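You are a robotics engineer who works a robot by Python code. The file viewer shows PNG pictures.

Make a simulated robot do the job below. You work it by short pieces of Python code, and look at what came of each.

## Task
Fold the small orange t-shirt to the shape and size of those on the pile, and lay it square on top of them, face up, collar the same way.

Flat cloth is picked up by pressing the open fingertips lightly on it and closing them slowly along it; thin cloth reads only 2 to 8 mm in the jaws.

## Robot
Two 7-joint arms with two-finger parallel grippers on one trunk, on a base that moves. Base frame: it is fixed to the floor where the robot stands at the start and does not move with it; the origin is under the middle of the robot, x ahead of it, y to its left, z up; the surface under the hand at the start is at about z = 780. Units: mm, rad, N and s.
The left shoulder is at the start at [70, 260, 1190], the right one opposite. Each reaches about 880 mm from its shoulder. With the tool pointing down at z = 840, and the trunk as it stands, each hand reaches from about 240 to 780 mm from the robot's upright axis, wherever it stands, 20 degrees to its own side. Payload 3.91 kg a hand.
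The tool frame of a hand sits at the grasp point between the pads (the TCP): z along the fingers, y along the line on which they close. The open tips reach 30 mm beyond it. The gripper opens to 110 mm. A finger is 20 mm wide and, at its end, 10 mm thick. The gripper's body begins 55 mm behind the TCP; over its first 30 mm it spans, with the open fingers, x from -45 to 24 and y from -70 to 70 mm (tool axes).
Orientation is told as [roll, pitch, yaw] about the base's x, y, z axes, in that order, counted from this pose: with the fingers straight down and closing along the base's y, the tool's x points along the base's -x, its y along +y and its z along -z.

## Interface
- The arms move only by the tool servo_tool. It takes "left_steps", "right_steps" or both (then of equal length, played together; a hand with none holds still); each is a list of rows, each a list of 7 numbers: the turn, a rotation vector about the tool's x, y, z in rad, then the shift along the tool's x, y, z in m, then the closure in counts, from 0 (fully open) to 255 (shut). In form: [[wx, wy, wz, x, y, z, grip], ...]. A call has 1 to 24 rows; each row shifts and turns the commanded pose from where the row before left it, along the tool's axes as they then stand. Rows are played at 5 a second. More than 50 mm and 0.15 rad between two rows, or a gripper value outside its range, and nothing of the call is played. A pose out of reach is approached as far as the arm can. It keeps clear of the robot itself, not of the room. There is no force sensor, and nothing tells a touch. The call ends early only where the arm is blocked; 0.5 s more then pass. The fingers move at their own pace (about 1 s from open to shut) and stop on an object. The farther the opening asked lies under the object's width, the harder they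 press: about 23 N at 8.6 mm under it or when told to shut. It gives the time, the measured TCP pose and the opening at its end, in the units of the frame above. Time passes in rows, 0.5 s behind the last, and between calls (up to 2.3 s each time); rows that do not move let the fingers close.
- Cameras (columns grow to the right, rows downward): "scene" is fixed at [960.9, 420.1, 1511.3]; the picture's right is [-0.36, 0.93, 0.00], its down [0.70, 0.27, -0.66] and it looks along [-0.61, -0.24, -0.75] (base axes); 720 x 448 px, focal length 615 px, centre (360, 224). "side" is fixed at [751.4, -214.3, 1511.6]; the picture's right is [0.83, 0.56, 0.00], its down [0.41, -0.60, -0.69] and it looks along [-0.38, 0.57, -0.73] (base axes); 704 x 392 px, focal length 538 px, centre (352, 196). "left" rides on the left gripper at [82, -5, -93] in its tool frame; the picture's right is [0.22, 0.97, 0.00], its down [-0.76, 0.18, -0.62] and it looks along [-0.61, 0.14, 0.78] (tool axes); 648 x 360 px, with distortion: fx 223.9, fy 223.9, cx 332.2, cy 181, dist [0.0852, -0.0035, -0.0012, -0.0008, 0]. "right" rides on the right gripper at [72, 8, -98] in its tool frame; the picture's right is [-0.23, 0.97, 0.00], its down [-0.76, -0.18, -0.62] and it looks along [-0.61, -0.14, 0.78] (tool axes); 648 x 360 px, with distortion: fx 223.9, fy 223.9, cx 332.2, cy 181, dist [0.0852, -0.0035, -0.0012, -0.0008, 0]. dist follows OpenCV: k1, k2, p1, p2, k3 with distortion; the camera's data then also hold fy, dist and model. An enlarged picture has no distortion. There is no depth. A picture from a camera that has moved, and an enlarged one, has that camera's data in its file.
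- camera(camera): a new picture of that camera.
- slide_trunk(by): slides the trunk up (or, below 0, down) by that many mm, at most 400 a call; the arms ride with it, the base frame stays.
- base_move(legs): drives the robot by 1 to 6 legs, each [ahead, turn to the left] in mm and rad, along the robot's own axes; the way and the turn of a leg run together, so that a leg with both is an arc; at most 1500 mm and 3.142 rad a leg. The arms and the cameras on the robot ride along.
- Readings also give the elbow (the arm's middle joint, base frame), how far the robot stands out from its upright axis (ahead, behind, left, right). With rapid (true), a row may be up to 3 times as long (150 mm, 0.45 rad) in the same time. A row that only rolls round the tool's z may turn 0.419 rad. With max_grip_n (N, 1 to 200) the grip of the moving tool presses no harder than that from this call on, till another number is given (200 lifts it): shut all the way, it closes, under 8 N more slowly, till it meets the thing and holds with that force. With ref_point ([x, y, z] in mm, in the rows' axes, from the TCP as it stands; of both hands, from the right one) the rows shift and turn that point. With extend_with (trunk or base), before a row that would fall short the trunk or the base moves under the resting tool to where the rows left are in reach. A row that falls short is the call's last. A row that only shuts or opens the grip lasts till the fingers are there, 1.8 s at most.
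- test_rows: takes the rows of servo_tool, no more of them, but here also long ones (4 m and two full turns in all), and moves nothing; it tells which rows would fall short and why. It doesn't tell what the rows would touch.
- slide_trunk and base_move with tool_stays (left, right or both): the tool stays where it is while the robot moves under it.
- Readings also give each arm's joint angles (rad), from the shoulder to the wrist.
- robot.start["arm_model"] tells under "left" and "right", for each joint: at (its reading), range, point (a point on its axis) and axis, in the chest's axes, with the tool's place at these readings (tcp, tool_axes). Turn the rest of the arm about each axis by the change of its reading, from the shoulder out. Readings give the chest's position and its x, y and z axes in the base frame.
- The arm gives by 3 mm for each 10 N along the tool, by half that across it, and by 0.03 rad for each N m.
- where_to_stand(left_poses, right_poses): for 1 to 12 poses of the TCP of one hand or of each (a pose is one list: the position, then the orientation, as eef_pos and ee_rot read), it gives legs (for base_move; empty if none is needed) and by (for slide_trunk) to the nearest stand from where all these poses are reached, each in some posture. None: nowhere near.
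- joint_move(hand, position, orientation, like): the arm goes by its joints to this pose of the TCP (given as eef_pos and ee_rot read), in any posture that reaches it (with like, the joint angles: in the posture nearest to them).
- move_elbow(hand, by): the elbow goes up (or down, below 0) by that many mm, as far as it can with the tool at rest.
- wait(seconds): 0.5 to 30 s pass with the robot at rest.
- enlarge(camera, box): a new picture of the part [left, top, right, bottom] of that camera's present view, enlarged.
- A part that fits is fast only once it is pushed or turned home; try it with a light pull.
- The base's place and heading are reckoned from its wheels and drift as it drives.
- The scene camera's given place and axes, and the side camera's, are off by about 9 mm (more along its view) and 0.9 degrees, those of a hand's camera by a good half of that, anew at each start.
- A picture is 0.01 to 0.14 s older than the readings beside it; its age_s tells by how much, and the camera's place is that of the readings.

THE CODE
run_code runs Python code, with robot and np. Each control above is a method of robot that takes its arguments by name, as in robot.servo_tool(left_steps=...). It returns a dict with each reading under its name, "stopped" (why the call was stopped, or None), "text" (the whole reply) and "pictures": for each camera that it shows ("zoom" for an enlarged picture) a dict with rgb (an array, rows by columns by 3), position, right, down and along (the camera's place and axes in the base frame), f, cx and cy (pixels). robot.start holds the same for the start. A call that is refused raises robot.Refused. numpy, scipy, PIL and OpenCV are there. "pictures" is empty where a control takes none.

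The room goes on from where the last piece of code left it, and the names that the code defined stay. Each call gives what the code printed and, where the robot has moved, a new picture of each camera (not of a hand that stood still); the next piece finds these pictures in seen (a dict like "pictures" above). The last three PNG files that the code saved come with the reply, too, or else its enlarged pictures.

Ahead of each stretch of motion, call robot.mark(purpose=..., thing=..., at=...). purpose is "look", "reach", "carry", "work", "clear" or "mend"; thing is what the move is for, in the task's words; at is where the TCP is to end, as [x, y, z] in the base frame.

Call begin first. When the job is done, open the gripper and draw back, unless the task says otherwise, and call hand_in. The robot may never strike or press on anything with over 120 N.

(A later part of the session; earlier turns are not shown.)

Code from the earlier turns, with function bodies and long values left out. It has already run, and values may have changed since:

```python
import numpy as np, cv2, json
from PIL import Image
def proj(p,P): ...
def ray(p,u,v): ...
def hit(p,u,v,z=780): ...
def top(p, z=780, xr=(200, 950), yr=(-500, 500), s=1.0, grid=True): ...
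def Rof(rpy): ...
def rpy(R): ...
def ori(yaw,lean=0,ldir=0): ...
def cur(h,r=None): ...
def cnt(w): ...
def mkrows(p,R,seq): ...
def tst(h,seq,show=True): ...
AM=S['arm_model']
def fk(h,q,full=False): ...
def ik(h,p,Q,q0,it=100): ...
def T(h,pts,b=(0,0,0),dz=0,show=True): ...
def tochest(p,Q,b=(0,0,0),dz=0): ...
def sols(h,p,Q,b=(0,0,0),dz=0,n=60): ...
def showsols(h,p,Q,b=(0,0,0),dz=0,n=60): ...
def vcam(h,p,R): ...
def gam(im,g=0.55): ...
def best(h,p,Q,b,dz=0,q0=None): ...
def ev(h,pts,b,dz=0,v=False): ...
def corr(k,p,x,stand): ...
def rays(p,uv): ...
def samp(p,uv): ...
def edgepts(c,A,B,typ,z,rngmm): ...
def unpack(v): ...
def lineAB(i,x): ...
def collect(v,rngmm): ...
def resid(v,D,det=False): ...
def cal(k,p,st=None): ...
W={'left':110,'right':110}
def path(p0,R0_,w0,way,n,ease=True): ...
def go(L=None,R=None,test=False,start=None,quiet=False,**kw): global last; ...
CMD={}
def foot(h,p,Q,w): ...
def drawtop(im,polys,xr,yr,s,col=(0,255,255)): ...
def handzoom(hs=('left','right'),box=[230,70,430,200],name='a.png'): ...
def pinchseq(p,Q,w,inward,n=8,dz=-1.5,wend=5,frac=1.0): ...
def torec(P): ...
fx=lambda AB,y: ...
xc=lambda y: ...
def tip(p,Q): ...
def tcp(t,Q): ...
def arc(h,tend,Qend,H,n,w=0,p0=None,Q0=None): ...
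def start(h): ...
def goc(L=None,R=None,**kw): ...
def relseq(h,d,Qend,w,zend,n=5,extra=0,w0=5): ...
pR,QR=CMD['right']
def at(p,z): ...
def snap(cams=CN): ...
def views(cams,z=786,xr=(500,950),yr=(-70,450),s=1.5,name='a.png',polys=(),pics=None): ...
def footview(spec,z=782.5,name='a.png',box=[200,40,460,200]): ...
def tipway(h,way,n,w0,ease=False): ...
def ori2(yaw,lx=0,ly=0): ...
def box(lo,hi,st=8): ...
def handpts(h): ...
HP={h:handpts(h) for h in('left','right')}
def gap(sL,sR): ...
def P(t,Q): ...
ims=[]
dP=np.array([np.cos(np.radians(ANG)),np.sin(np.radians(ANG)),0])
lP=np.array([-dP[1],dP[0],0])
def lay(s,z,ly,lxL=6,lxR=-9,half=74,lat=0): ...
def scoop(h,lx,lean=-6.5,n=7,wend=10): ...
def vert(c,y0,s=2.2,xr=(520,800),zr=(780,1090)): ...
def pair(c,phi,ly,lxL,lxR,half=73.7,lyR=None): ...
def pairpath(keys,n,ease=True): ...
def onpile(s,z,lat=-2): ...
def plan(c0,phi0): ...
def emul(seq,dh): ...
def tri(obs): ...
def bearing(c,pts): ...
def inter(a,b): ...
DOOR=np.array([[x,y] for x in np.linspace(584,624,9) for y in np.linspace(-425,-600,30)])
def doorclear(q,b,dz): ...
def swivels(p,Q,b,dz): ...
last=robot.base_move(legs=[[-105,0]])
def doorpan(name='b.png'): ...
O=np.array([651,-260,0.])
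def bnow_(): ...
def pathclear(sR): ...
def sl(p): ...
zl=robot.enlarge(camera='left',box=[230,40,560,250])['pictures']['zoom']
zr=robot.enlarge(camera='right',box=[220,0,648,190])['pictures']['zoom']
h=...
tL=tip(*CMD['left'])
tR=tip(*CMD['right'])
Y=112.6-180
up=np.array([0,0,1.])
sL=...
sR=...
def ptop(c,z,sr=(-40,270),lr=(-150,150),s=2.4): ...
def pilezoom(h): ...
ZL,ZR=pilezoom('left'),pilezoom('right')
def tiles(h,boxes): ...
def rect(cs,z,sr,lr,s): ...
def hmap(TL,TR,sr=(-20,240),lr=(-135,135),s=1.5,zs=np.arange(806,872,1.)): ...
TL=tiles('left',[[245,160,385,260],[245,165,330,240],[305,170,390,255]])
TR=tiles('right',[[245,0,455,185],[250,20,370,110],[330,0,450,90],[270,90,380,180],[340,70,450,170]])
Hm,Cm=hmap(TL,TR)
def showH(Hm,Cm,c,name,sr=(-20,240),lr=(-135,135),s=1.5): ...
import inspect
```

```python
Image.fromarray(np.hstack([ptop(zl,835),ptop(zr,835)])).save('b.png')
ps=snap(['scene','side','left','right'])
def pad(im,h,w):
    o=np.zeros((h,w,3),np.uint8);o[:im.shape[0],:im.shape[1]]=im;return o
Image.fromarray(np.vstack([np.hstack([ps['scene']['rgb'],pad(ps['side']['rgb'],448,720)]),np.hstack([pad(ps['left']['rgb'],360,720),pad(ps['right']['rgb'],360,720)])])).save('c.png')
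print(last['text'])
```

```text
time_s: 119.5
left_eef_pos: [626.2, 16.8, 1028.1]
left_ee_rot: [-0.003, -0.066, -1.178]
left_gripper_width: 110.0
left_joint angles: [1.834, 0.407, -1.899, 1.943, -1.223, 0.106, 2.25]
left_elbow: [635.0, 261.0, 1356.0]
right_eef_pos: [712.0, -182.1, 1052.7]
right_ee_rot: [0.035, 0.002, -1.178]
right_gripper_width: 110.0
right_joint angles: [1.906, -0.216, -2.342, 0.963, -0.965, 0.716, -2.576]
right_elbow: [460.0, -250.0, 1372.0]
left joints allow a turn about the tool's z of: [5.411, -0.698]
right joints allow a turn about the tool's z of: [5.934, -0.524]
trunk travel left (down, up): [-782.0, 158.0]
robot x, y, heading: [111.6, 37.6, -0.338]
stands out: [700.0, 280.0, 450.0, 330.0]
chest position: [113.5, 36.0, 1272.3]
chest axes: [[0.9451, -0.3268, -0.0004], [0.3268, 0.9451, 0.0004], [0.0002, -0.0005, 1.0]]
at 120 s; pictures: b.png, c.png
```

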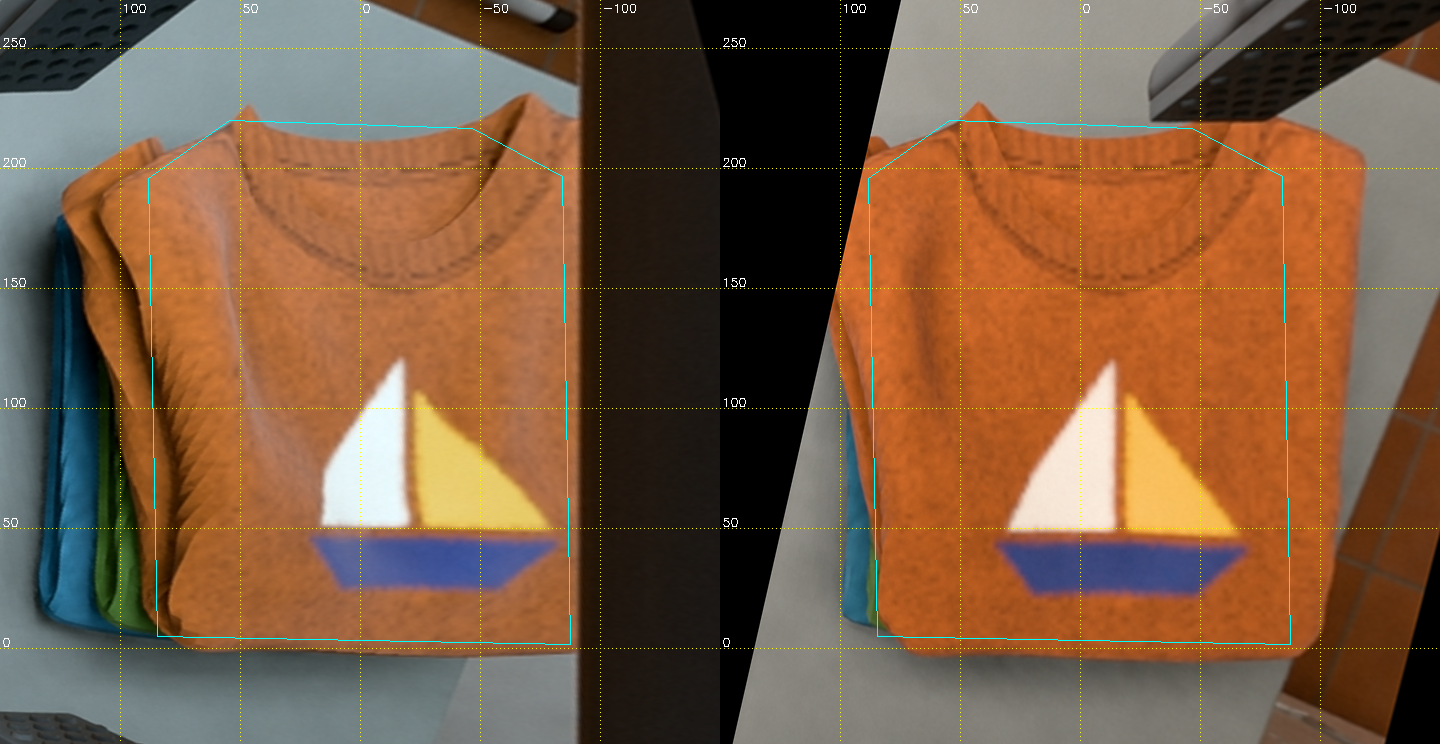

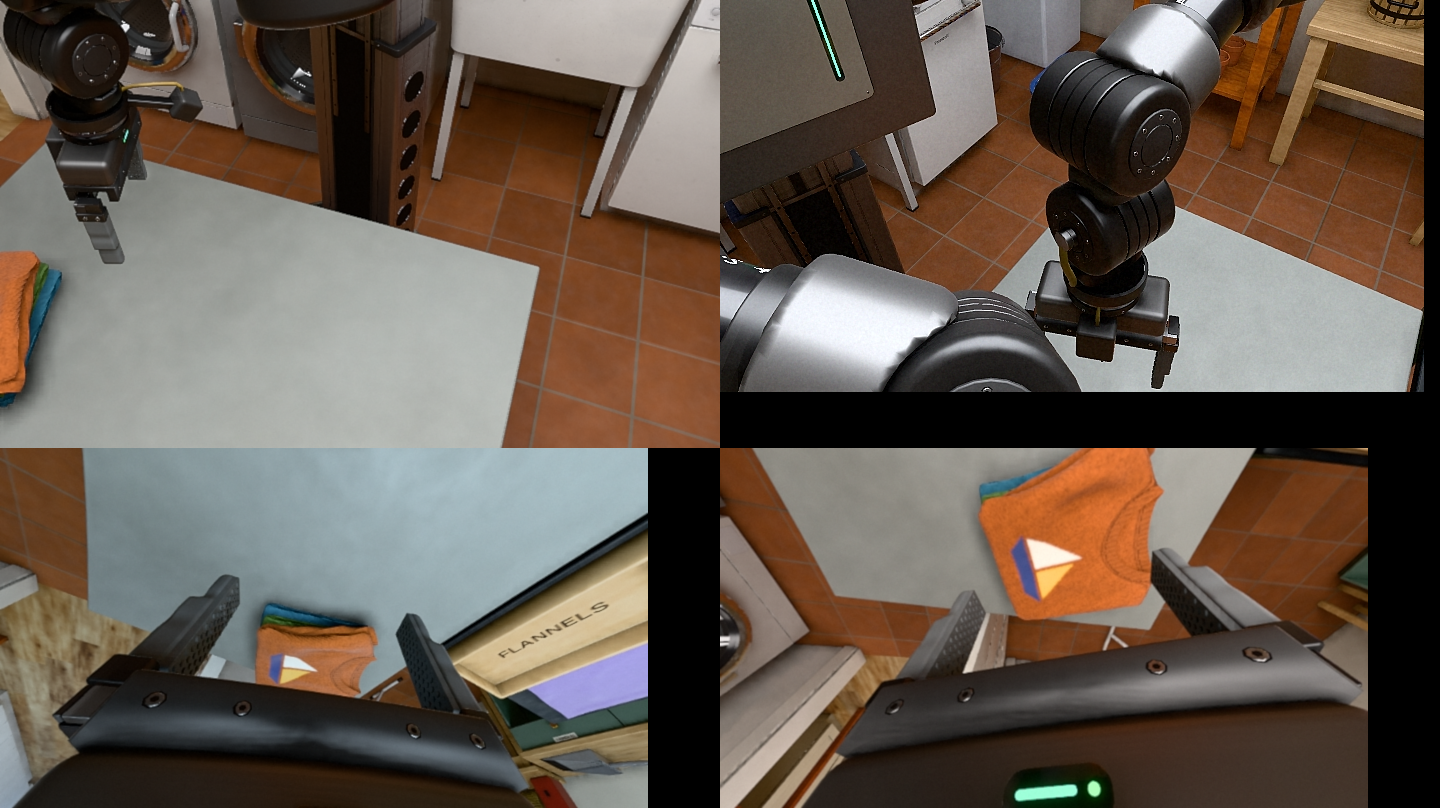

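```python
print(Y,DOOR.min(0),DOOR.max(0),bnow_(),CMD['left'][0],CMD['right'][0],W)
print({h:(HP[h].min(0),HP[h].max(0),len(HP[h])) for h in HP})
```

```text
-67.4 [ 584. -600.] [ 624. -425.] (111.6, 37.6, np.float64(-19.365973475421825)) [ 622.21434427   17.32633003 1029.92692151] [ 709.29151516 -181.57673812 1054.98172481] {'left': 110.0, 'right': 110.0}
{'left': (array([ -54.90621267,  -70.        , -240.        ]), array([118.79979917,  70.        ,  30.        ]), 2153), 'right': (array([ -54.90621267,  -70.        , -240.        ]), array([107.99115081,  70.        ,  30.        ]), 2113)}
at 120 s; pictures: none, as the robot has not moved
```

```python
b0=bnow_()
def fwd(d,b=b0):a=np.radians(b[2]);return (b[0]+d*np.cos(a),b[1]+d*np.sin(a),b[2])
q0=np.array(last['right_joint angles']);lo,hi=np.array(AM['right']['range']).T;print(lo,hi)
for d in (0,40,80):
  for dz in (82,0,-60,-120):
    for lx in (0,-15):
        Q=ori2(Y,lx,0);p=tcp(onpile(150,812,-115),Q)
        q,m=best('right',p,Q,fwd(d),dz,q0)
        if q is None: print(d,dz,lx,'no');continue
        print(d,dz,lx,round(m,2),q.round(2),doorclear(q,fwd(d),dz))
```

```text
[-1.15192 -0.40143 -2.56563  0.03491 -1.46608 -2.00713 -3.00197] [2.96706 2.56563 2.56563 2.51327 1.46608 2.00713 3.00197]
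0 82 0 no
0 82 -15 no
0 0 0 no
0 0 -15 no
0 -60 0 no
0 -60 -15 no
0 -120 0 no
0 -120 -15 no
40 82 0 no
40 82 -15 no
40 0 0 no
40 0 -15 no
40 -60 0 no
40 -60 -15 no
40 -120 0 no
40 -120 -15 no
80 82 0 no
80 82 -15 no
80 0 0 no
80 0 -15 no
80 -60 0 no
80 -60 -15 no
80 -120 0 no
80 -120 -15 no
at 120 s; pictures: none, as the robot has not moved
```

```python
Q=ori2(Y,0,0);p=tcp(onpile(150,812,-115),Q);print(p,Q.round(2),cur('right')[1].round(2))
print(robot.where_to_stand(right_poses=[[*p,0,0,np.radians(Y)]])['text'])
for d in (0,60,100,140):
  for dz in (82,0,-80):
    for ly in (0,15,30,45):
        Q=ori2(Y,0,ly);p=tcp(onpile(150 if ly==0 else 175,812,-105),Q)
        q,m=best('right',p,Q,fwd(d),dz,q0)
        if q is None: continue
        print(d,dz,ly,round(m,2),q.round(2),doorclear(q,fwd(d),dz))
```

```text
[ 833.67549467 -308.52487657  842.        ] [[-0.38  0.92  0.  ]
 [ 0.92  0.38  0.  ]
 [ 0.    0.   -1.  ]] [[-0.38  0.92  0.03]
 [ 0.92  0.38  0.02]
 [ 0.    0.03 -1.  ]]
legs: [[0.0, 0.321], [237.2, 0.0], [0.0, -0.321]]
by: -100.0
0 0 45 0.25 [ 1.45  0.08 -2.31  0.7  -0.12  0.26 -2.75] (array([96., 81., 13.,  9., 59.]), array([ 441., -363., 1124.]))
0 -80 30 0.21 [ 1.59 -0.09 -2.36  0.43 -0.52  0.63 -2.79] (array([112.,  97.,  62.,  70., 103.]), array([ 464., -302., 1094.]))
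0 -80 45 0.28 [ 1.63  0.15 -2.28  0.9  -0.22  0.23 -2.72] (array([91., 76.,  3.,  7., 59.]), array([ 437., -387., 1111.]))
60 82 30 0.23 [ 1.39  0.   -2.34  0.68 -0.35  0.29 -2.77] (array([ 49.,  34.,  26.,  58., 103.]), array([ 503., -352., 1182.]))
60 82 45 0.21 [ 1.36  0.15 -2.34  0.91 -0.02  0.04 -2.79] (array([ 45.,  30., -14.,   0.,  59.]), array([ 481., -403., 1172.]))
60 0 30 0.28 [ 1.58  0.08 -2.29  0.93 -0.44  0.23 -2.73] (array([ 31.,  16.,   5.,  57., 103.]), array([ 503., -383., 1173.]))
60 0 45 0.25 [ 1.55  0.22 -2.31  1.15 -0.12 -0.02 -2.75] (array([ 44.,  29., -29.,  -1.,  59.]), array([ 480., -432., 1160.]))
60 -80 15 0.16 [ 1.66 -0.16 -2.41  0.51 -0.81  0.72 -2.83] (array([ 82.,  67.,  78., 131., 155.]), array([ 525., -296., 1121.]))
60 -80 30 0.31 [ 1.73  0.12 -2.24  1.06 -0.54  0.26 -2.69] (array([ 33.,  18.,  -2.,  56., 103.]), array([ 496., -396., 1152.]))
60 -80 45 0.3 [ 1.71  0.27 -2.27  1.29 -0.23 -0.01 -2.69] (array([ 52.,  37., -33.,  -1.,  59.]), array([ 472., -447., 1141.]))
100 82 15 0.19 [ 1.41 -0.13 -2.37  0.57 -0.66  0.46 -2.81] (array([ 50.,  35.,  53., 125., 155.]), array([ 552., -320., 1191.]))
100 82 30 0.26 [ 1.45  0.1  -2.3   1.   -0.36  0.08 -2.74] (array([ -4., -19., -17.,  55., 103.]), array([ 533., -403., 1206.]))
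100 82 45 0.2 [ 1.41  0.21 -2.36  1.15 -0.   -0.13 -2.79] (array([ 13.,  -2., -42.,  -3.,  59.]), array([ 511., -442., 1189.]))
100 0 15 0.26 [ 1.61 -0.04 -2.3   0.84 -0.73  0.41 -2.74] (array([ 18.,   3.,  23., 123., 155.]), array([ 555., -352., 1185.]))
100 0 30 0.31 [ 1.62  0.16 -2.25  1.19 -0.46  0.07 -2.69] (array([ -5., -20., -32.,  55., 103.]), array([ 529., -425., 1190.]))
100 0 45 0.25 [ 1.58  0.28 -2.31  1.36 -0.13 -0.17 -2.75] (array([ 17.,   2., -50.,  -3.,  59.]), array([ 507., -466., 1172.]))
100 -80 15 0.3 [ 1.77 -0.01 -2.27  0.95 -0.8   0.46 -2.71] (array([ 12.,  -3.,  16., 122., 155.]), array([ 548., -363., 1165.]))
100 -80 30 0.36 [ 1.77  0.2  -2.19  1.29 -0.57  0.11 -2.64] (array([  5., -10., -36.,  55., 103.]), array([ 519., -436., 1165.]))
100 -80 45 0.31 [ 1.73  0.33 -2.24  1.48 -0.26 -0.15 -2.69] (array([ 29.,  14., -55.,  -2.,  59.]), array([ 495., -480., 1149.]))
140 82 0 0.14 [ 1.42 -0.21 -2.43  0.54 -0.93  0.58 -2.86] (array([ 61.,  46.,  66., 174., 186.]), array([ 594., -304., 1196.]))
140 82 15 0.28 [ 1.49 -0.   -2.28  0.95 -0.67  0.22 -2.72] (array([-14., -29.,  -9., 123., 155.]), array([ 585., -379., 1220.]))
140 82 30 0.28 [ 1.48  0.17 -2.28  1.23 -0.37 -0.08 -2.72] (array([-38., -53., -54.,  56., 103.]), array([ 562., -441., 1218.]))
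140 82 45 0.19 [ 1.43  0.27 -2.37  1.35  0.01 -0.27 -2.81] (array([-16., -31., -53.,  -3.,  59.]), array([ 540., -473., 1198.]))
140 0 0 0.23 [ 1.63 -0.12 -2.34  0.83 -0.98  0.54 -2.77] (array([ 29.,  14.,  34., 171., 186.]), array([ 598., -336., 1193.]))
140 0 15 0.34 [ 1.65  0.06 -2.22  1.12 -0.76  0.22 -2.67] (array([-35., -50., -30., 122., 155.]), array([ 582., -400., 1202.]))
140 0 30 0.35 [ 1.64  0.23 -2.22  1.4  -0.49 -0.08 -2.65] (array([-32., -47., -53.,  56., 103.]), array([ 556., -460., 1197.]))
140 0 45 0.24 [ 1.6   0.33 -2.31  1.54 -0.13 -0.3  -2.76] (array([-10., -25., -54.,  -2.,  59.]), array([ 534., -495., 1179.]))
140 -80 0 0.25 [ 1.8  -0.1  -2.31  0.95 -1.04  0.61 -2.75] (array([ 21.,   6.,  26., 170., 186.]), array([ 591., -345., 1174.]))
140 -80 15 0.38 [ 1.8   0.08 -2.19  1.22 -0.83  0.3  -2.62] (array([-39., -54., -34., 120., 155.]), array([ 573., -407., 1181.]))
140 -80 30 0.41 [ 1.79  0.26 -2.16  1.49 -0.6  -0.02 -2.59] (array([-21., -36., -53.,  56., 103.]), array([ 545., -469., 1173.]))
140 -80 45 0.33 [ 1.75  0.38 -2.23  1.66 -0.28 -0.27 -2.68] (array([  2., -13., -53.,  -1.,  59.]), array([ 522., -508., 1155.]))
at 120 s; pictures: scene, side
```

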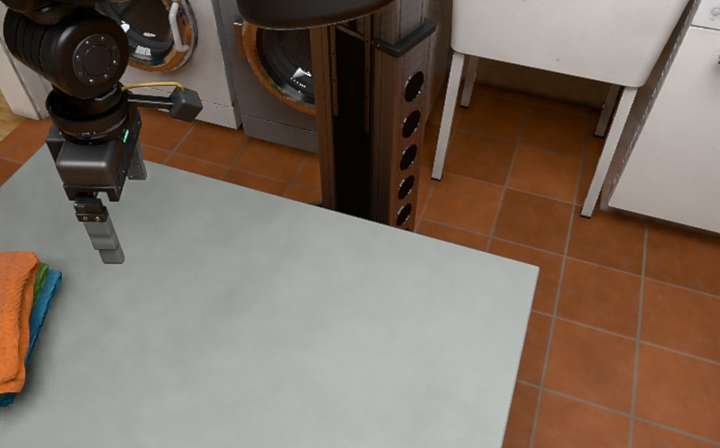

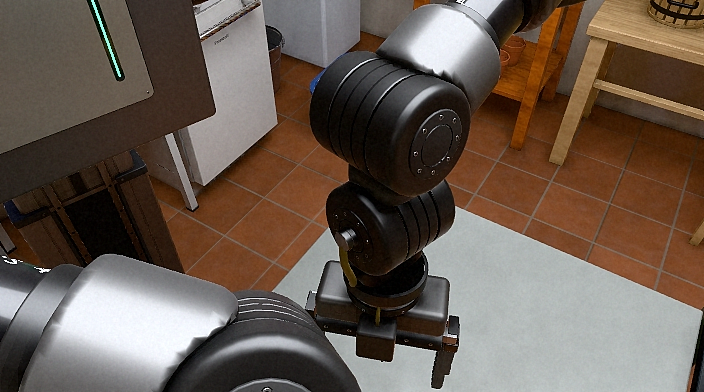

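```python
ql0=np.array(last['left_joint angles'])
for (x,y) in((111.6,37.6),(150,38),(150,70)):
 for hd in (0,8,16,24):
  for dz in (82,0):
    b=(x,y,hd)
    Q=ori2(Y,0,0);p=tcp(onpile(150,812,-125),Q);q,m=best('right',p,Q,b,dz,q0)
    QL=ori2(Y,55,0);pl=tcp(onpile(155,826,62),QL);ql,ml=best('left',pl,QL,b,dz,ql0)
    print(b,dz,'R',None if q is None else (round(m,2),q.round(2),doorclear(q,b,dz)),'L',None if ql is None else (round(ml,2),ql.round(2)))
```

```text
(111.6, 37.6, 0) 82 R None L (np.float64(0.27), array([ 1.1 , -0.14, -1.71,  0.66, -0.28,  0.18,  1.15]))
(111.6, 37.6, 0) 0 R None L (np.float64(0.38), array([ 1.21, -0.02, -1.6 ,  0.97, -0.42,  0.01,  1.21]))
(111.6, 37.6, 8) 82 R None L None
(111.6, 37.6, 8) 0 R (np.float64(0.06), array([ 1.59,  0.38, -2.51,  0.6 , -0.94,  0.74, -2.94]), (array([ 81.,  66.,  86., 172., 184.]), array([ 589., -284., 1171.]))) L (np.float64(0.12), array([ 1.25, -0.29, -1.78,  0.66, -0.35,  0.23,  1.28]))
(111.6, 37.6, 16) 82 R (np.float64(0.13), array([ 1.47,  0.61, -2.43,  0.73, -0.8 ,  0.57, -2.87]), (array([ 66.,  51.,  71., 169., 184.]), array([ 611., -299., 1217.]))) L None
(111.6, 37.6, 16) 0 R (np.float64(0.12), array([ 1.69,  0.68, -2.45,  0.92, -0.93,  0.53, -2.88]), (array([ 42.,  27.,  47., 170., 184.]), array([ 607., -323., 1203.]))) L None
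(111.6, 37.6, 24) 82 R (np.float64(0.15), array([ 1.53,  0.88, -2.41,  0.96, -0.79,  0.43, -2.85]), (array([ 43.,  28.,  48., 169., 184.]), array([ 628., -322., 1238.]))) L None
(111.6, 37.6, 24) 0 R (np.float64(0.11), array([ 1.76,  0.95, -2.43,  1.1 , -0.97,  0.4 , -2.89]), (array([ 20.,   5.,  25., 170., 184.]), array([ 618., -345., 1212.]))) L None
(150, 38, 0) 82 R None L (np.float64(0.37), array([ 1.03, -0.03, -1.59,  0.93, -0.33, -0.03,  1.07]))
(150, 38, 0) 0 R (np.float64(0.09), array([ 1.6 ,  0.25, -2.48,  0.66, -0.94,  0.69, -2.91]), (array([ 67.,  52.,  72., 171., 184.]), array([ 592., -298., 1178.]))) L (np.float64(0.45), array([ 1.17,  0.05, -1.56,  1.18, -0.43, -0.15,  1.22]))
(150, 38, 8) 82 R (np.float64(0.16), array([ 1.49,  0.48, -2.41,  0.8 , -0.82,  0.51, -2.85]), (array([ 48.,  33.,  53., 168., 184.]), array([ 616., -317., 1223.]))) L (np.float64(0.12), array([ 1.07, -0.28, -1.74,  0.63, -0.3 ,  0.18,  1.11]))
(150, 38, 8) 0 R (np.float64(0.16), array([ 1.69,  0.54, -2.4 ,  0.98, -0.94,  0.49, -2.84]), (array([ 25.,  10.,  30., 168., 184.]), array([ 612., -340., 1207.]))) L (np.float64(0.23), array([ 1.18, -0.17, -1.6 ,  0.94, -0.45, -0.01,  1.17]))
(150, 38, 16) 82 R (np.float64(0.19), array([ 1.54,  0.75, -2.37,  1.03, -0.82,  0.36, -2.82]), (array([ 21.,   6.,  26., 168., 184.]), array([ 636., -345., 1242.]))) L None
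(150, 38, 16) 0 R (np.float64(0.18), array([ 1.75,  0.81, -2.37,  1.18, -0.97,  0.36, -2.83]), (array([ -1., -16.,   4., 169., 184.]), array([ 626., -366., 1216.]))) L None
(150, 38, 24) 82 R (np.float64(0.18), array([ 1.57,  1.  , -2.35,  1.19, -0.83,  0.27, -2.82]), (array([  9.,  -6.,  14., 170., 184.]), array([ 648., -360., 1250.]))) L None
(150, 38, 24) 0 R (np.float64(0.16), array([ 1.81,  1.07, -2.38,  1.32, -1.02,  0.25, -2.84]), (array([-16., -31., -11., 170., 184.]), array([ 634., -382., 1217.]))) L None
(150, 70, 0) 82 R None L (np.float64(0.27), array([ 1.04, -0.13, -1.6 ,  0.81, -0.32,  0.  ,  1.07]))
(150, 70, 0) 0 R (np.float64(0.04), array([ 1.59,  0.27, -2.52,  0.6 , -0.92,  0.75, -2.96]), (array([ 90.,  75.,  95., 172., 184.]), array([ 589., -275., 1171.]))) L (np.float64(0.36), array([ 1.17, -0.04, -1.56,  1.08, -0.43, -0.14,  1.22]))
(150, 70, 8) 82 R (np.float64(0.12), array([ 1.48,  0.51, -2.45,  0.75, -0.79,  0.56, -2.89]), (array([ 70.,  55.,  75., 170., 184.]), array([ 613., -295., 1219.]))) L None
(150, 70, 8) 0 R (np.float64(0.11), array([ 1.69,  0.57, -2.45,  0.94, -0.92,  0.53, -2.89]), (array([ 46.,  31.,  51., 170., 184.]), array([ 608., -319., 1205.]))) L (np.float64(0.13), array([ 1.19, -0.27, -1.62,  0.82, -0.43,  0.02,  1.18]))
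(150, 70, 16) 82 R (np.float64(0.14), array([ 1.54,  0.77, -2.42,  0.99, -0.79,  0.41, -2.86]), (array([ 43.,  28.,  48., 169., 184.]), array([ 631., -323., 1241.]))) L None
(150, 70, 16) 0 R (np.float64(0.13), array([ 1.76,  0.83, -2.44,  1.14, -0.94,  0.4 , -2.88]), (array([ 22.,   7.,  27., 170., 184.]), array([ 621., -343., 1218.]))) L None
(150, 70, 24) 82 R (np.float64(0.13), array([ 1.58,  1.02, -2.41,  1.14, -0.79,  0.32, -2.87]), (array([ 30.,  15.,  35., 170., 184.]), array([ 643., -337., 1251.]))) L None
(150, 70, 24) 0 R (np.float64(0.09), array([ 1.84,  1.09, -2.44,  1.27, -0.99,  0.3 , -2.91]), (array([  5., -10.,  10., 171., 184.]), array([ 628., -360., 1218.]))) L None
at 120 s; pictures: none, as the robot has not moved
```

```python
def swivel(h,p,Q,b,dz,q):
    lo,hi=np.array(AM[h]['range']).T;pc,Qc=tochest(p,Q,b,dz);out=[q]
    for sg in(1,-1):
        qq=q.copy();nprev=None
        for it in range(40):
            P,R,pts,ax=fk(h,qq,True);J=np.vstack([np.cross(ax,P-pts).T/300,ax.T]);n=np.linalg.svd(J)[2][-1]
            n=n*(np.sign(n@nprev) if nprev is not None else sg);nprev=n
            q2,ok=ik(h,pc,Qc,qq+n*0.12,20)
            if not ok or np.linalg.norm(q2-qq)<0.02:break
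            qq=q2;out.append(qq)
    return out
def rwall(sfar,lat,ly,w=55,lx=0,zfar=824):
    Q=ori2(Y,lx,ly);yv=Q[:,1]*np.sign(Q[:,1]@dP)
    t=np.array(onpile(sfar,zfar,lat-10))-yv*(w/2+5)
    return tcp(t,Q),Q,w
def handpts(h,p,Q):
    P=p+HP[h]@Q.T;return np.c_[(P-O)@dP,(P-O)@lP,P[:,2]]
for dz in (-40,-60,-80,-110,-140):
  for ly in (24,28,32,36):
    res=[]
    for lat in(-128,-90):
        p,Q,w=rwall(197,lat,ly);q,m=best('right',p,Q,b0,dz,q0)
        if q is None:res.append(None);continue
        cs=[doorclear(x,b0,dz)[0].min() for x in swivel('right',p,Q,b0,dz,q)]
        res.append((round(float(q[3]),2),int(cs[0]),int(min(cs))))
    print(dz,ly,res)
p,Q,w=rwall(197,-90,28);H=handpts('right',p,Q);B=H[HP['right'][:,2]<-54];k=B[B[:,1]>-112];print(k[k[:,2].argsort()[:5]].round(),B[:,2].min())
for lean in(45,50,55,60):
    QL=ori2(Y,lean,0);pl=tcp(onpile(170,820,100),QL);H=handpts('left',pl,QL);B=H[HP['left'][:,2]<-54];print(lean,B[B[:,2].argmin()].round(),best('left',pl,QL,b0,-80,ql0))
```

```text
-40 24 [None, None]
-40 28 [None, (0.28, 75, 63)]
-40 32 [None, (0.55, 50, 47)]
-40 36 [(0.28, 28, 19), (0.67, 34, 34)]
-60 24 [None, None]
-60 28 [None, (0.39, 70, 60)]
-60 32 [None, (0.61, 47, 45)]
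-60 36 [(0.41, 23, 15), (0.72, 31, 30)]
-80 24 [None, None]
-80 28 [None, (0.47, 66, 58)]
-80 32 [(0.25, 40, 31), (0.65, 45, 43)]
-80 36 [(0.49, 20, 13), (0.76, 29, 27)]
-110 24 [None, (0.29, 86, 80)]
-110 28 [None, (0.53, 64, 57)]
-110 32 [(0.34, 38, 27), (0.7, 43, 42)]
-110 36 [(0.57, 17, 11), (0.81, 28, 25)]
-140 24 [None, (0.33, 86, 78)]
-140 28 [None, (0.56, 63, 56)]
-140 32 [(0.4, 37, 26), (0.72, 42, 42)]
-140 36 [(0.61, 16, 11), (0.83, 28, 24)]
[[  67.  -76.  851.]
 [  67. -108.  851.]
 [  67.  -84.  851.]
 [  67. -100.  851.]
 [  67.  -92.  851.]] 850.9297102074551
45 [181. 248. 827.] (array([ 1.47572928,  0.56624345, -1.7042218 ,  1.62302743, -0.6052816 ,
       -0.21559625,  1.66059125]), np.float64(0.8607984042685392))
50 [181. 248. 814.] (array([ 1.34777369,  0.61240335, -1.55866784,  1.65036738, -0.57379276,
       -0.26595769,  1.54317962]), np.float64(0.8629026194951601))
55 [176. 278. 800.] (array([ 1.2463433 ,  0.64531839, -1.47097745,  1.67198973, -0.49744239,
       -0.28512288,  1.44128691]), np.float64(0.8412802658250784))
60 [176. 276. 784.] (array([ 1.14057966,  0.66620553, -1.38226098,  1.68384945, -0.41761342,
       -0.28453079,  1.33458158]), np.float64(0.829420545854828))
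at 120 s; pictures: none, as the robot has not moved
```

```python
for hd in (-12,-6,0,5):
 for dz in (0,-50,-100):
  for ly in (0,8,16,24):
    b=(111.6,37.6,hd);res=[]
    for lat in(-126,-90):
        p,Q,w=rwall(197,lat,ly,zfar=812+ly/2);q,m=best('right',p,Q,b,dz,q0)
        if q is None:break
        cs=[doorclear(x,b,dz)[0].min() for x in swivel('right',p,Q,b,dz,q)]
        res.append((round(float(q[3]),2),int(cs[0]),int(min(cs))))
    if len(res)==2:
        QL=ori2(Y,52,0);ql,ml=best('left',tcp(onpile(170,826,60),QL),QL,b,dz,ql0)
        print(hd,dz,ly,res,'left',None if ql is None else (round(ml,2),ql[3].round(2)))
```

```text
-12 0 24 [(0.23, 57, 51), (0.6, 56, 55)] left (np.float64(0.69), np.float64(1.23))
-12 -50 24 [(0.46, 48, 40), (0.73, 47, 47)] left (np.float64(0.72), np.float64(1.32))
-12 -100 24 [(0.56, 42, 37), (0.79, 44, 44)] left (np.float64(0.73), np.float64(1.39))
-6 0 16 [(0.3, 74, 70), (0.62, 57, 55)] left (np.float64(0.52), np.float64(1.06))
-6 0 24 [(0.71, 23, 23), (0.89, 25, 20)] left (np.float64(0.52), np.float64(1.06))
-6 -50 16 [(0.46, 61, 53), (0.73, 48, 48)] left (np.float64(0.55), np.float64(1.16))
-6 -50 24 [(0.82, 15, 13), (0.97, 20, 12)] left (np.float64(0.55), np.float64(1.16))
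-6 -100 16 [(0.55, 55, 50), (0.78, 47, 46)] left (np.float64(0.57), np.float64(1.23))
-6 -100 24 [(0.87, 13, 10), (1.02, 19, 10)] left (np.float64(0.57), np.float64(1.23))
0 0 16 [(0.72, 22, 22), (0.9, 17, 14)] left (np.float64(0.33), np.float64(0.86))
0 0 24 [(0.95, -3, -9), (1.08, -3, -7)] left (np.float64(0.33), np.float64(0.86))
0 -50 16 [(0.81, 15, 14), (0.97, 12, 7)] left (np.float64(0.37), np.float64(0.98))
0 -50 24 [(1.02, -8, -16), (1.15, -2, -14)] left (np.float64(0.37), np.float64(0.98))
0 -100 8 [(0.44, 73, 73), (0.72, 56, 55)] left (np.float64(0.4), np.float64(1.06))
0 -100 16 [(0.86, 15, 13), (1.01, 13, 6)] left (np.float64(0.4), np.float64(1.06))
0 -100 24 [(1.07, -10, -19), (1.19, -2, -16)] left (np.float64(0.4), np.float64(1.06))
5 0 8 [(0.63, 43, 41), (0.83, 34, 33)] left (np.float64(0.16), np.float64(0.65))
5 0 16 [(0.92, -5, -8), (1.05, -7, -14)] left (np.float64(0.16), np.float64(0.65))
5 0 24 [(1.09, -21, -27), (1.21, -21, -24)] left (np.float64(0.16), np.float64(0.65))
5 -50 8 [(0.72, 34, 33), (0.9, 27, 25)] left (np.float64(0.21), np.float64(0.8))
5 -50 16 [(0.99, -9, -14), (1.12, -10, -18)] left (np.float64(0.21), np.float64(0.8))
5 -50 24 [(1.16, -22, -34), (1.27, -17, -30)] left (np.float64(0.21), np.float64(0.8))
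5 -100 8 [(0.76, 33, 32), (0.93, 26, 23)] left (np.float64(0.24), np.float64(0.89))
5 -100 16 [(1.02, -8, -14), (1.15, -8, -18)] left (np.float64(0.24), np.float64(0.89))
5 -100 24 [(1.2, -24, -36), (1.31, -16, -32)] left (np.float64(0.24), np.float64(0.89))
at 120 s; pictures: none, as the robot has not moved
```

```python
for d in (70,90,110,130):
 for dz in (10,-30):
  for ly in (4,8,12,16,20):
    b=fwd(d);res=[]
    for lat in(-126,-90):
        p,Q,w=rwall(197,lat,ly,zfar=812+ly/2);q,m=best('right',p,Q,b,dz,q0)
        if q is None:break
        cs=[doorclear(x,b,dz)[0].min() for x in swivel('right',p,Q,b,dz,q)]
        res.append((round(float(q[3]),2),int(cs[0]),int(min(cs))))
    if len(res)==2 and res[1][1]>30:
        print(d,dz,ly,res,'ride',doorclear(q0,b,dz)[0].min())
for hd in (-4,0):
 for dz in (-30,):
  for ly in (8,10,12,14,16):
    b=(111.6,37.6,hd);res=[]
    for lat in(-126,-90):
        p,Q,w=rwall(197,lat,ly,zfar=812+ly/2);q,m=best('right',p,Q,b,dz,q0)
        if q is None:break
        cs=[doorclear(x,b,dz)[0].min() for x in swivel('right',p,Q,b,dz,q)]
        res.append((round(float(q[3]),2),int(cs[0]),int(min(cs))))
    if len(res)==2:print('hd',hd,dz,ly,res)
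```

```text
70 10 16 [(0.34, 60, 46), (0.66, 40, 39)] ride 88.0
70 -30 16 [(0.53, 40, 34), (0.76, 31, 31)] ride 88.0
hd -4 -30 14 [(0.41, 65, 54), (0.71, 47, 47)]
hd -4 -30 16 [(0.57, 45, 41), (0.79, 36, 36)]
hd 0 -30 10 [(0.48, 61, 52), (0.74, 45, 45)]
hd 0 -30 12 [(0.62, 41, 38), (0.82, 33, 32)]
hd 0 -30 14 [(0.71, 27, 27), (0.89, 22, 19)]
hd 0 -30 16 [(0.78, 17, 17), (0.94, 13, 9)]
at 120 s; pictures: none, as the robot has not moved
```

```python
zl_old,zr_old=zl,zr
robot.mark(purpose='reach',thing='sides of the orange t-shirt on the pile',at=onpile(166,846,-136))
last=robot.base_move(legs=[[0,0.335]]);print(last['stopped'],last['robot x, y, heading'])
last=robot.slide_trunk(by=-115);print(last['text'])
for h in('left','right'):CMD[h]=cur(h)
```

```text
None [114.1, 38.6, 0.003]
time_s: 123.2
left_eef_pos: [603.6, 186.1, 913.8]
left_ee_rot: [-0.002, -0.068, -0.845]
left_gripper_width: 110.0
left_joint angles: [1.833, 0.407, -1.897, 1.944, -1.223, 0.105, 2.251]
left_elbow: [533.0, 420.0, 1242.0]
right_eef_pos: [750.2, 26.1, 938.8]
right_ee_rot: [0.035, 0.002, -0.845]
right_gripper_width: 110.0
right_joint angles: [1.909, -0.215, -2.346, 0.967, -0.96, 0.717, -2.571]
right_elbow: [535.0, -121.0, 1259.0]
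trunk travel left (down, up): [-667.0, 273.0]
robot x, y, heading: [114.1, 38.6, 0.003]
stands out: [700.0, 280.0, 450.0, 330.0]
chest position: [113.2, 36.6, 1158.0]
chest axes: [[1.0, 0.0005, 0.0001], [-0.0005, 1.0, -0.0001], [-0.0001, 0.0001, 1.0]]
at 123 s; pictures: scene, right, left, side
```

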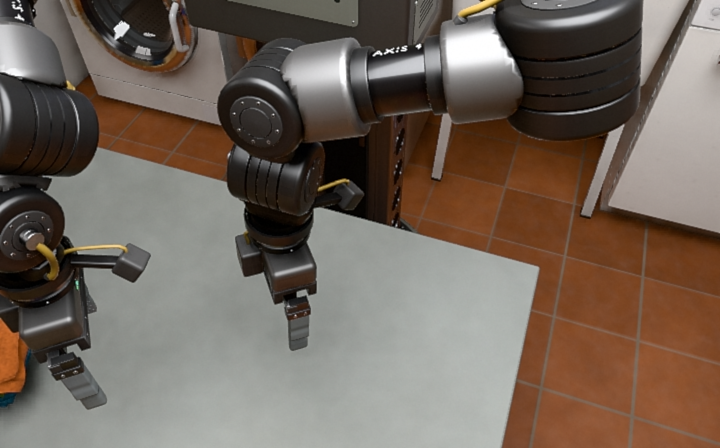

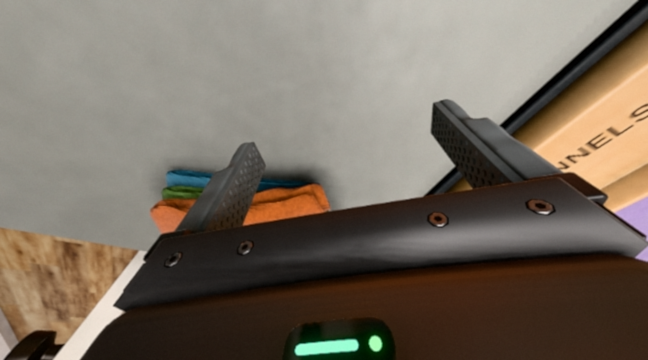

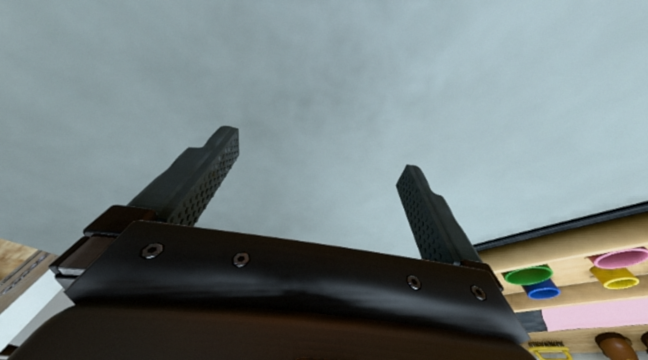

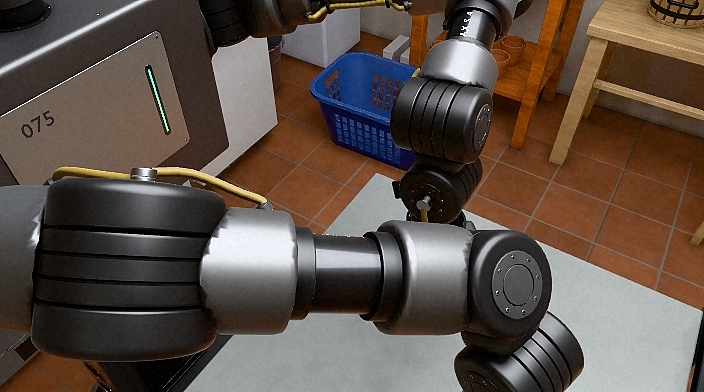

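```python
zr1=cal('right',robot.enlarge(camera='right',box=[140,140,350,250])['pictures']['zoom'])
Image.fromarray(np.hstack([ptop(zl_old,795,lr=(-20,160)),ptop(zr1,795,lr=(-20,160))])).save('b.png')
Image.fromarray(zr1['rgb']).save('a.png')
print(sl(zr1['position']),sl(zl_old['position']))
pR,QR,wR=rwall(197,-128,9,w=52,zfar=817)
tR=tip(pR,QR);print(sl(tR))
up=np.array([0,0,1.])
t0=tip(*CMD['right']);print(sl(t0))
sR=tipway('right',[(0.55,onpile(158,905,-20),ori2(Y+6,0,5),75),(1,tR+up*68,QR,52)],11,110,True)
QL=ori2(Y,25,0);tL=np.array(onpile(168,835,160))
sL=tipway('left',[(1,tL,QL,36)],11,110,True)
print(gap(sL,sR),pathclear(sR));r=goc(sL,sR,test=True)
```

```text
Traceback (most recent call last):
  File "code90", line 2, in <module>
    Image.fromarray(np.hstack([ptop(zl_old,795,lr=(-20,160)),ptop(zr1,795,lr=(-20,160))])).save('b.png')
                               ~~~~^^^^^^^^^^^^^^^^^^^^^^^^^
  File "code77", line 13, in ptop
    for a in range(-100,lr[1],50):q=int((lr[1]-a)*s);im[::4,q]=(255,255,0);cv2.putText(im,str(a),(q+2,12),0,0.4,(255,255,255),1)
                                                     ~~^^^^^^^
IndexError: index 624 is out of bounds for axis 1 with size 432
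at 123 s; pictures: 311_zoom.png
```

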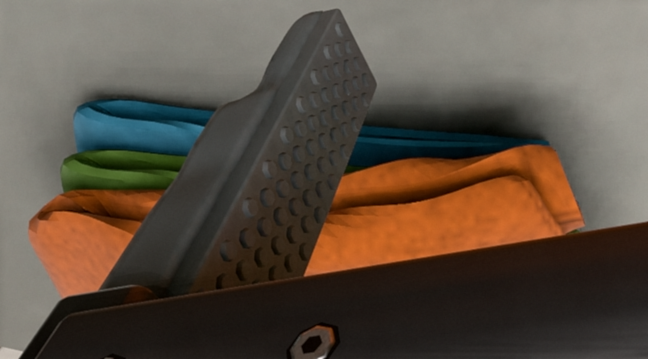

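```python
Image.fromarray(np.hstack([ptop(zl_old,790,lr=(-105,160)),ptop(zr1,790,lr=(-105,160))])).save('b.png')
print(sl(zr1['position']),sl(zl_old['position']))
pR,QR,wR=rwall(197,-128,9,w=52,zfar=817)
tR=tip(pR,QR);print(sl(tR))
up=np.array([0,0,1.])
t0=tip(*CMD['right']);print(sl(t0))
sR=tipway('right',[(0.55,onpile(158,905,-20),ori2(Y+6,0,5),75),(1,tR+up*68,QR,52)],11,110,True)
QL=ori2(Y,25,0);tL=np.array(onpile(168,835,160))
sL=tipway('left',[(1,tL,QL,36)],11,110,True)
print(gap(sL,sR),pathclear(sR));r=goc(sL,sR,test=True)
```

```text
(183.9, 295.8, 1043.0961046526759) (70.9, 354.4, 1122.3208169430636)
(166.4, -138.0, 812.1505315837528)
(202.5, 226.4, 908.8184330875291)
[ 79. 101. 125. 149. 170. 185. 197. 204. 208. 207. 205.] [203, 169, 134, 105, 82, 67, 56, 50, 48, 49, 54]
left rows 11 max step 30.1 0.056
right rows 11 max step 48.0 0.047
every row is in reach
at 123 s; pictures: scene, side, b.png
```

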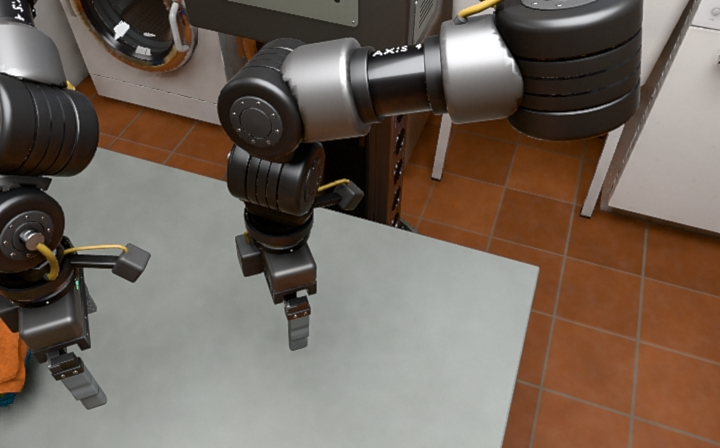

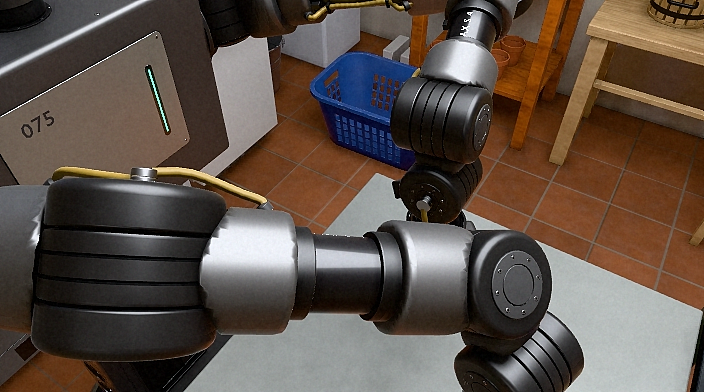

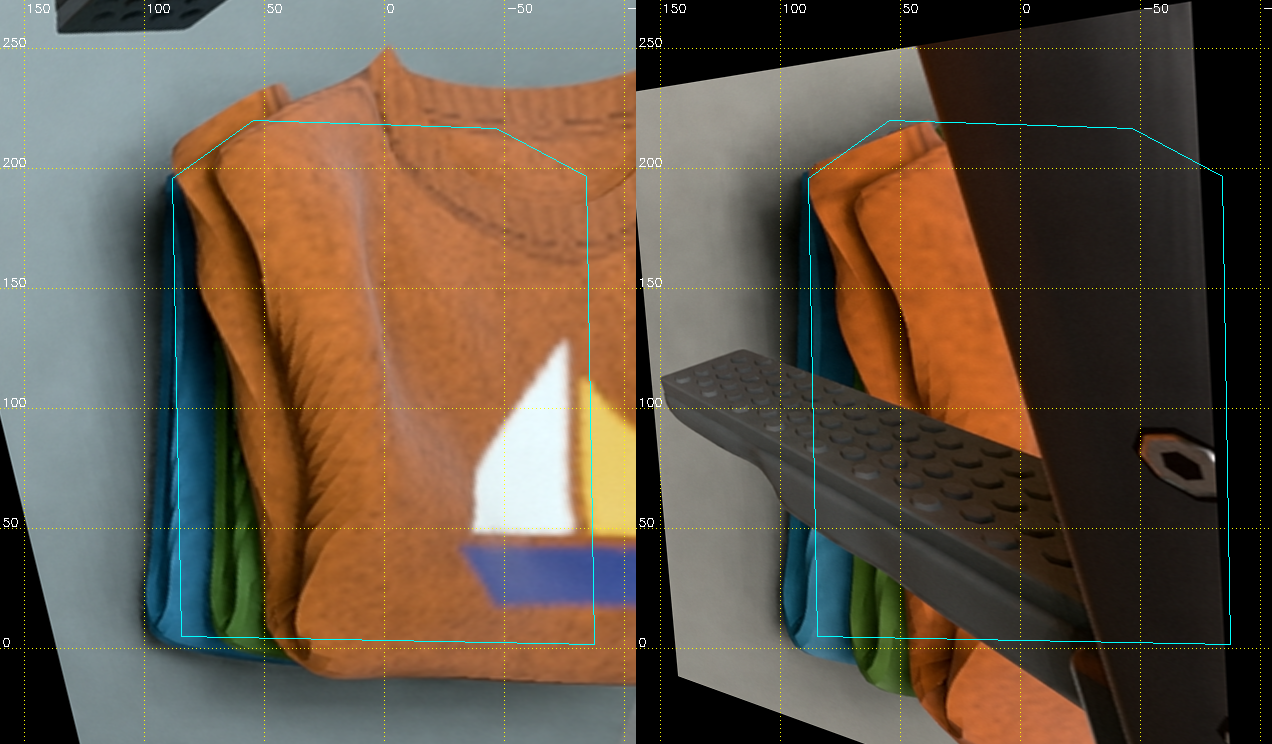

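```python
robot.mark(purpose='reach',thing='sides of the orange t-shirt on the pile',at=[float(x) for x in sR[-1][0]])
r=goc(sL,sR);print(last['right_elbow'],doorclear(np.array(last['right_joint angles']),bnow_(),last['chest position'][2]-1190))
zl=pilezoom('left');zr=pilezoom('right')
Image.fromarray(np.vstack([zl['rgb'],zr['rgb']])).save('a.png')
print(sl(zl['position']),sl(zr['position']),sl(tip(*cur('left'))),sl(tip(*cur('right'))))
```

```text
t 125.8 stopped None
left at [740.5 -36.9 861.5] err [ 0.8 -0.9 -0.7] [ 0.001  0.005 -0.001] w 35.9 q [1.618, -0.042, -1.918, 1.117, -0.834, 0.176, 1.658] chest z 1156.7
right at [ 853.9 -325.9  909.6] err [ 0.6 -0.6 -0.2] [ 0.004 -0.001  0.001] w 51.9 q [1.738, 0.244, -2.557, 0.578, -0.852, 0.836, -2.887] chest z 1156.7
[554.0, -298.0, 1193.0] (array([ 73.,  58.,  75., 144., 168.]), array([ 555., -295., 1193.]))
(153.9, 285.6, 918.8931296622233) (154.9, -66.2, 1014.6575531649435) (168.2, 159.0, 834.2690089269129) (166.7, -138.7, 879.978550058762)
at 126 s; pictures: scene, right, left, side, a.png
```

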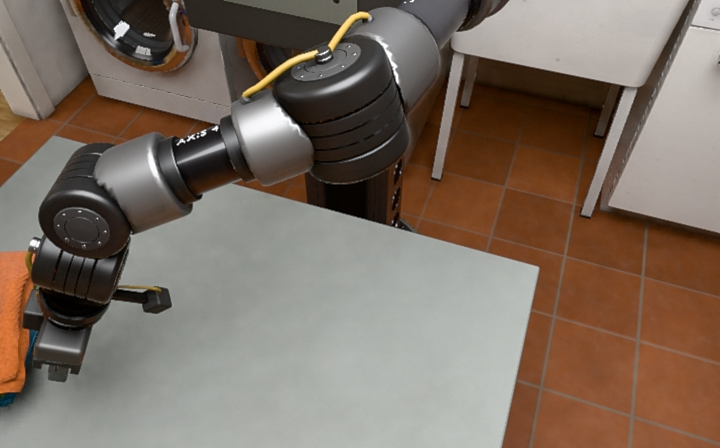

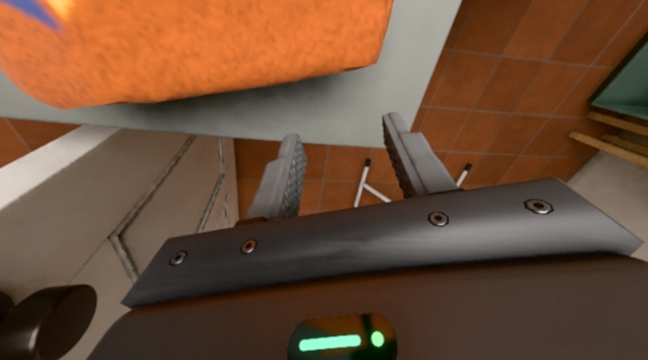

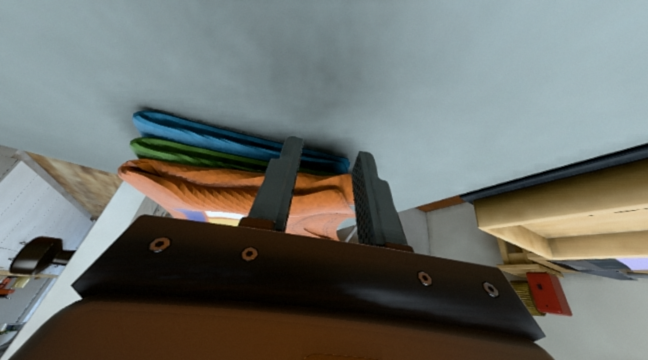

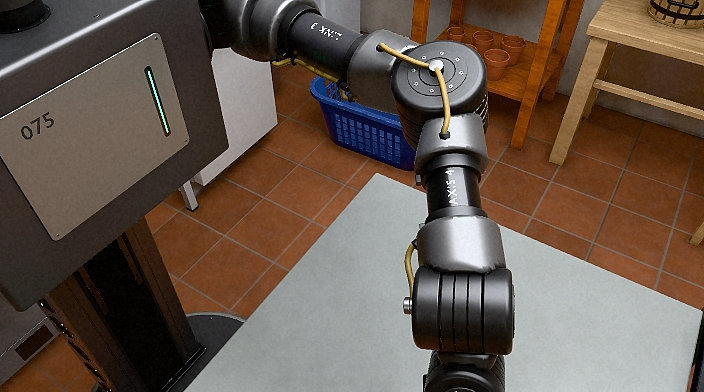

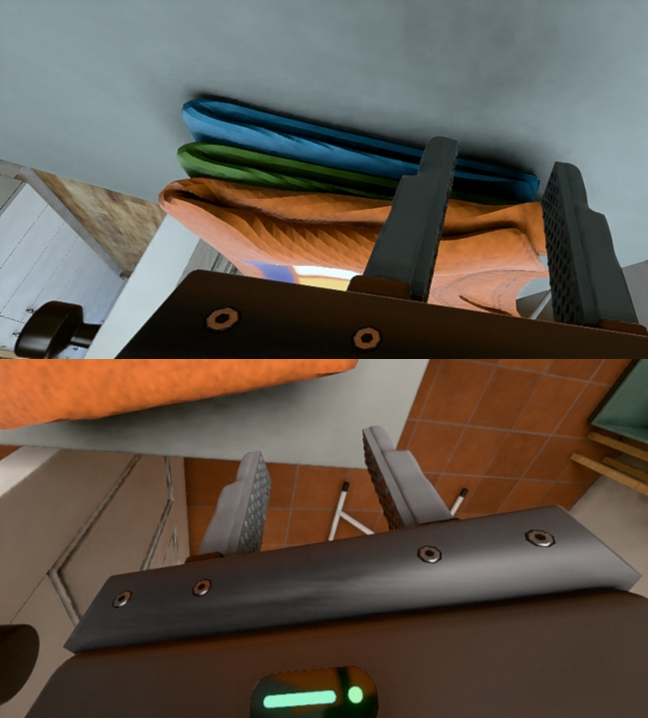

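```python
def pside(c,lat,sr=(-20,250),zr_=(775,885),s=4.5):
    ss=np.arange(sr[1],sr[0],-1/s);zz=np.arange(zr_[1],zr_[0],-1/s);Zg,Sg=np.meshgrid(zz,ss,indexing='ij')
    uv=proj(c,O+Sg[...,None]*dP+lat*lP+Zg[...,None]*np.array([0,0,1.])).astype(np.float32)
    im=cv2.remap(np.ascontiguousarray(c['rgb']),uv[...,0],uv[...,1],cv2.INTER_CUBIC)
    im=(255*(im/255.)**0.7).astype(np.uint8)
    for a in range(780,zr_[1],20):r=int((zr_[1]-a)*s);im[r,::6]=(255,255,0);cv2.putText(im,str(a),(2,r-2),0,0.4,(255,255,255),1)
    for a in range(0,sr[1],50):q=int((sr[1]-a)*s);im[::6,q]=(255,255,0);cv2.putText(im,str(a),(q+2,12),0,0.4,(255,255,255),1)
    return im
zl2=cal('left',robot.enlarge(camera='left',box=[240,130,380,240])['pictures']['zoom'])
Image.fromarray(np.vstack([pside(zl,95),pside(zl2,105)])).save('a.png')
cr=cal('right',robot.camera(camera='right')['pictures']['right'])
Image.fromarray(np.hstack([ptop(cr,840),ptop(zr_old,840)])).save('b.png')
```

```text
at 126 s; pictures: a.png, b.png
```

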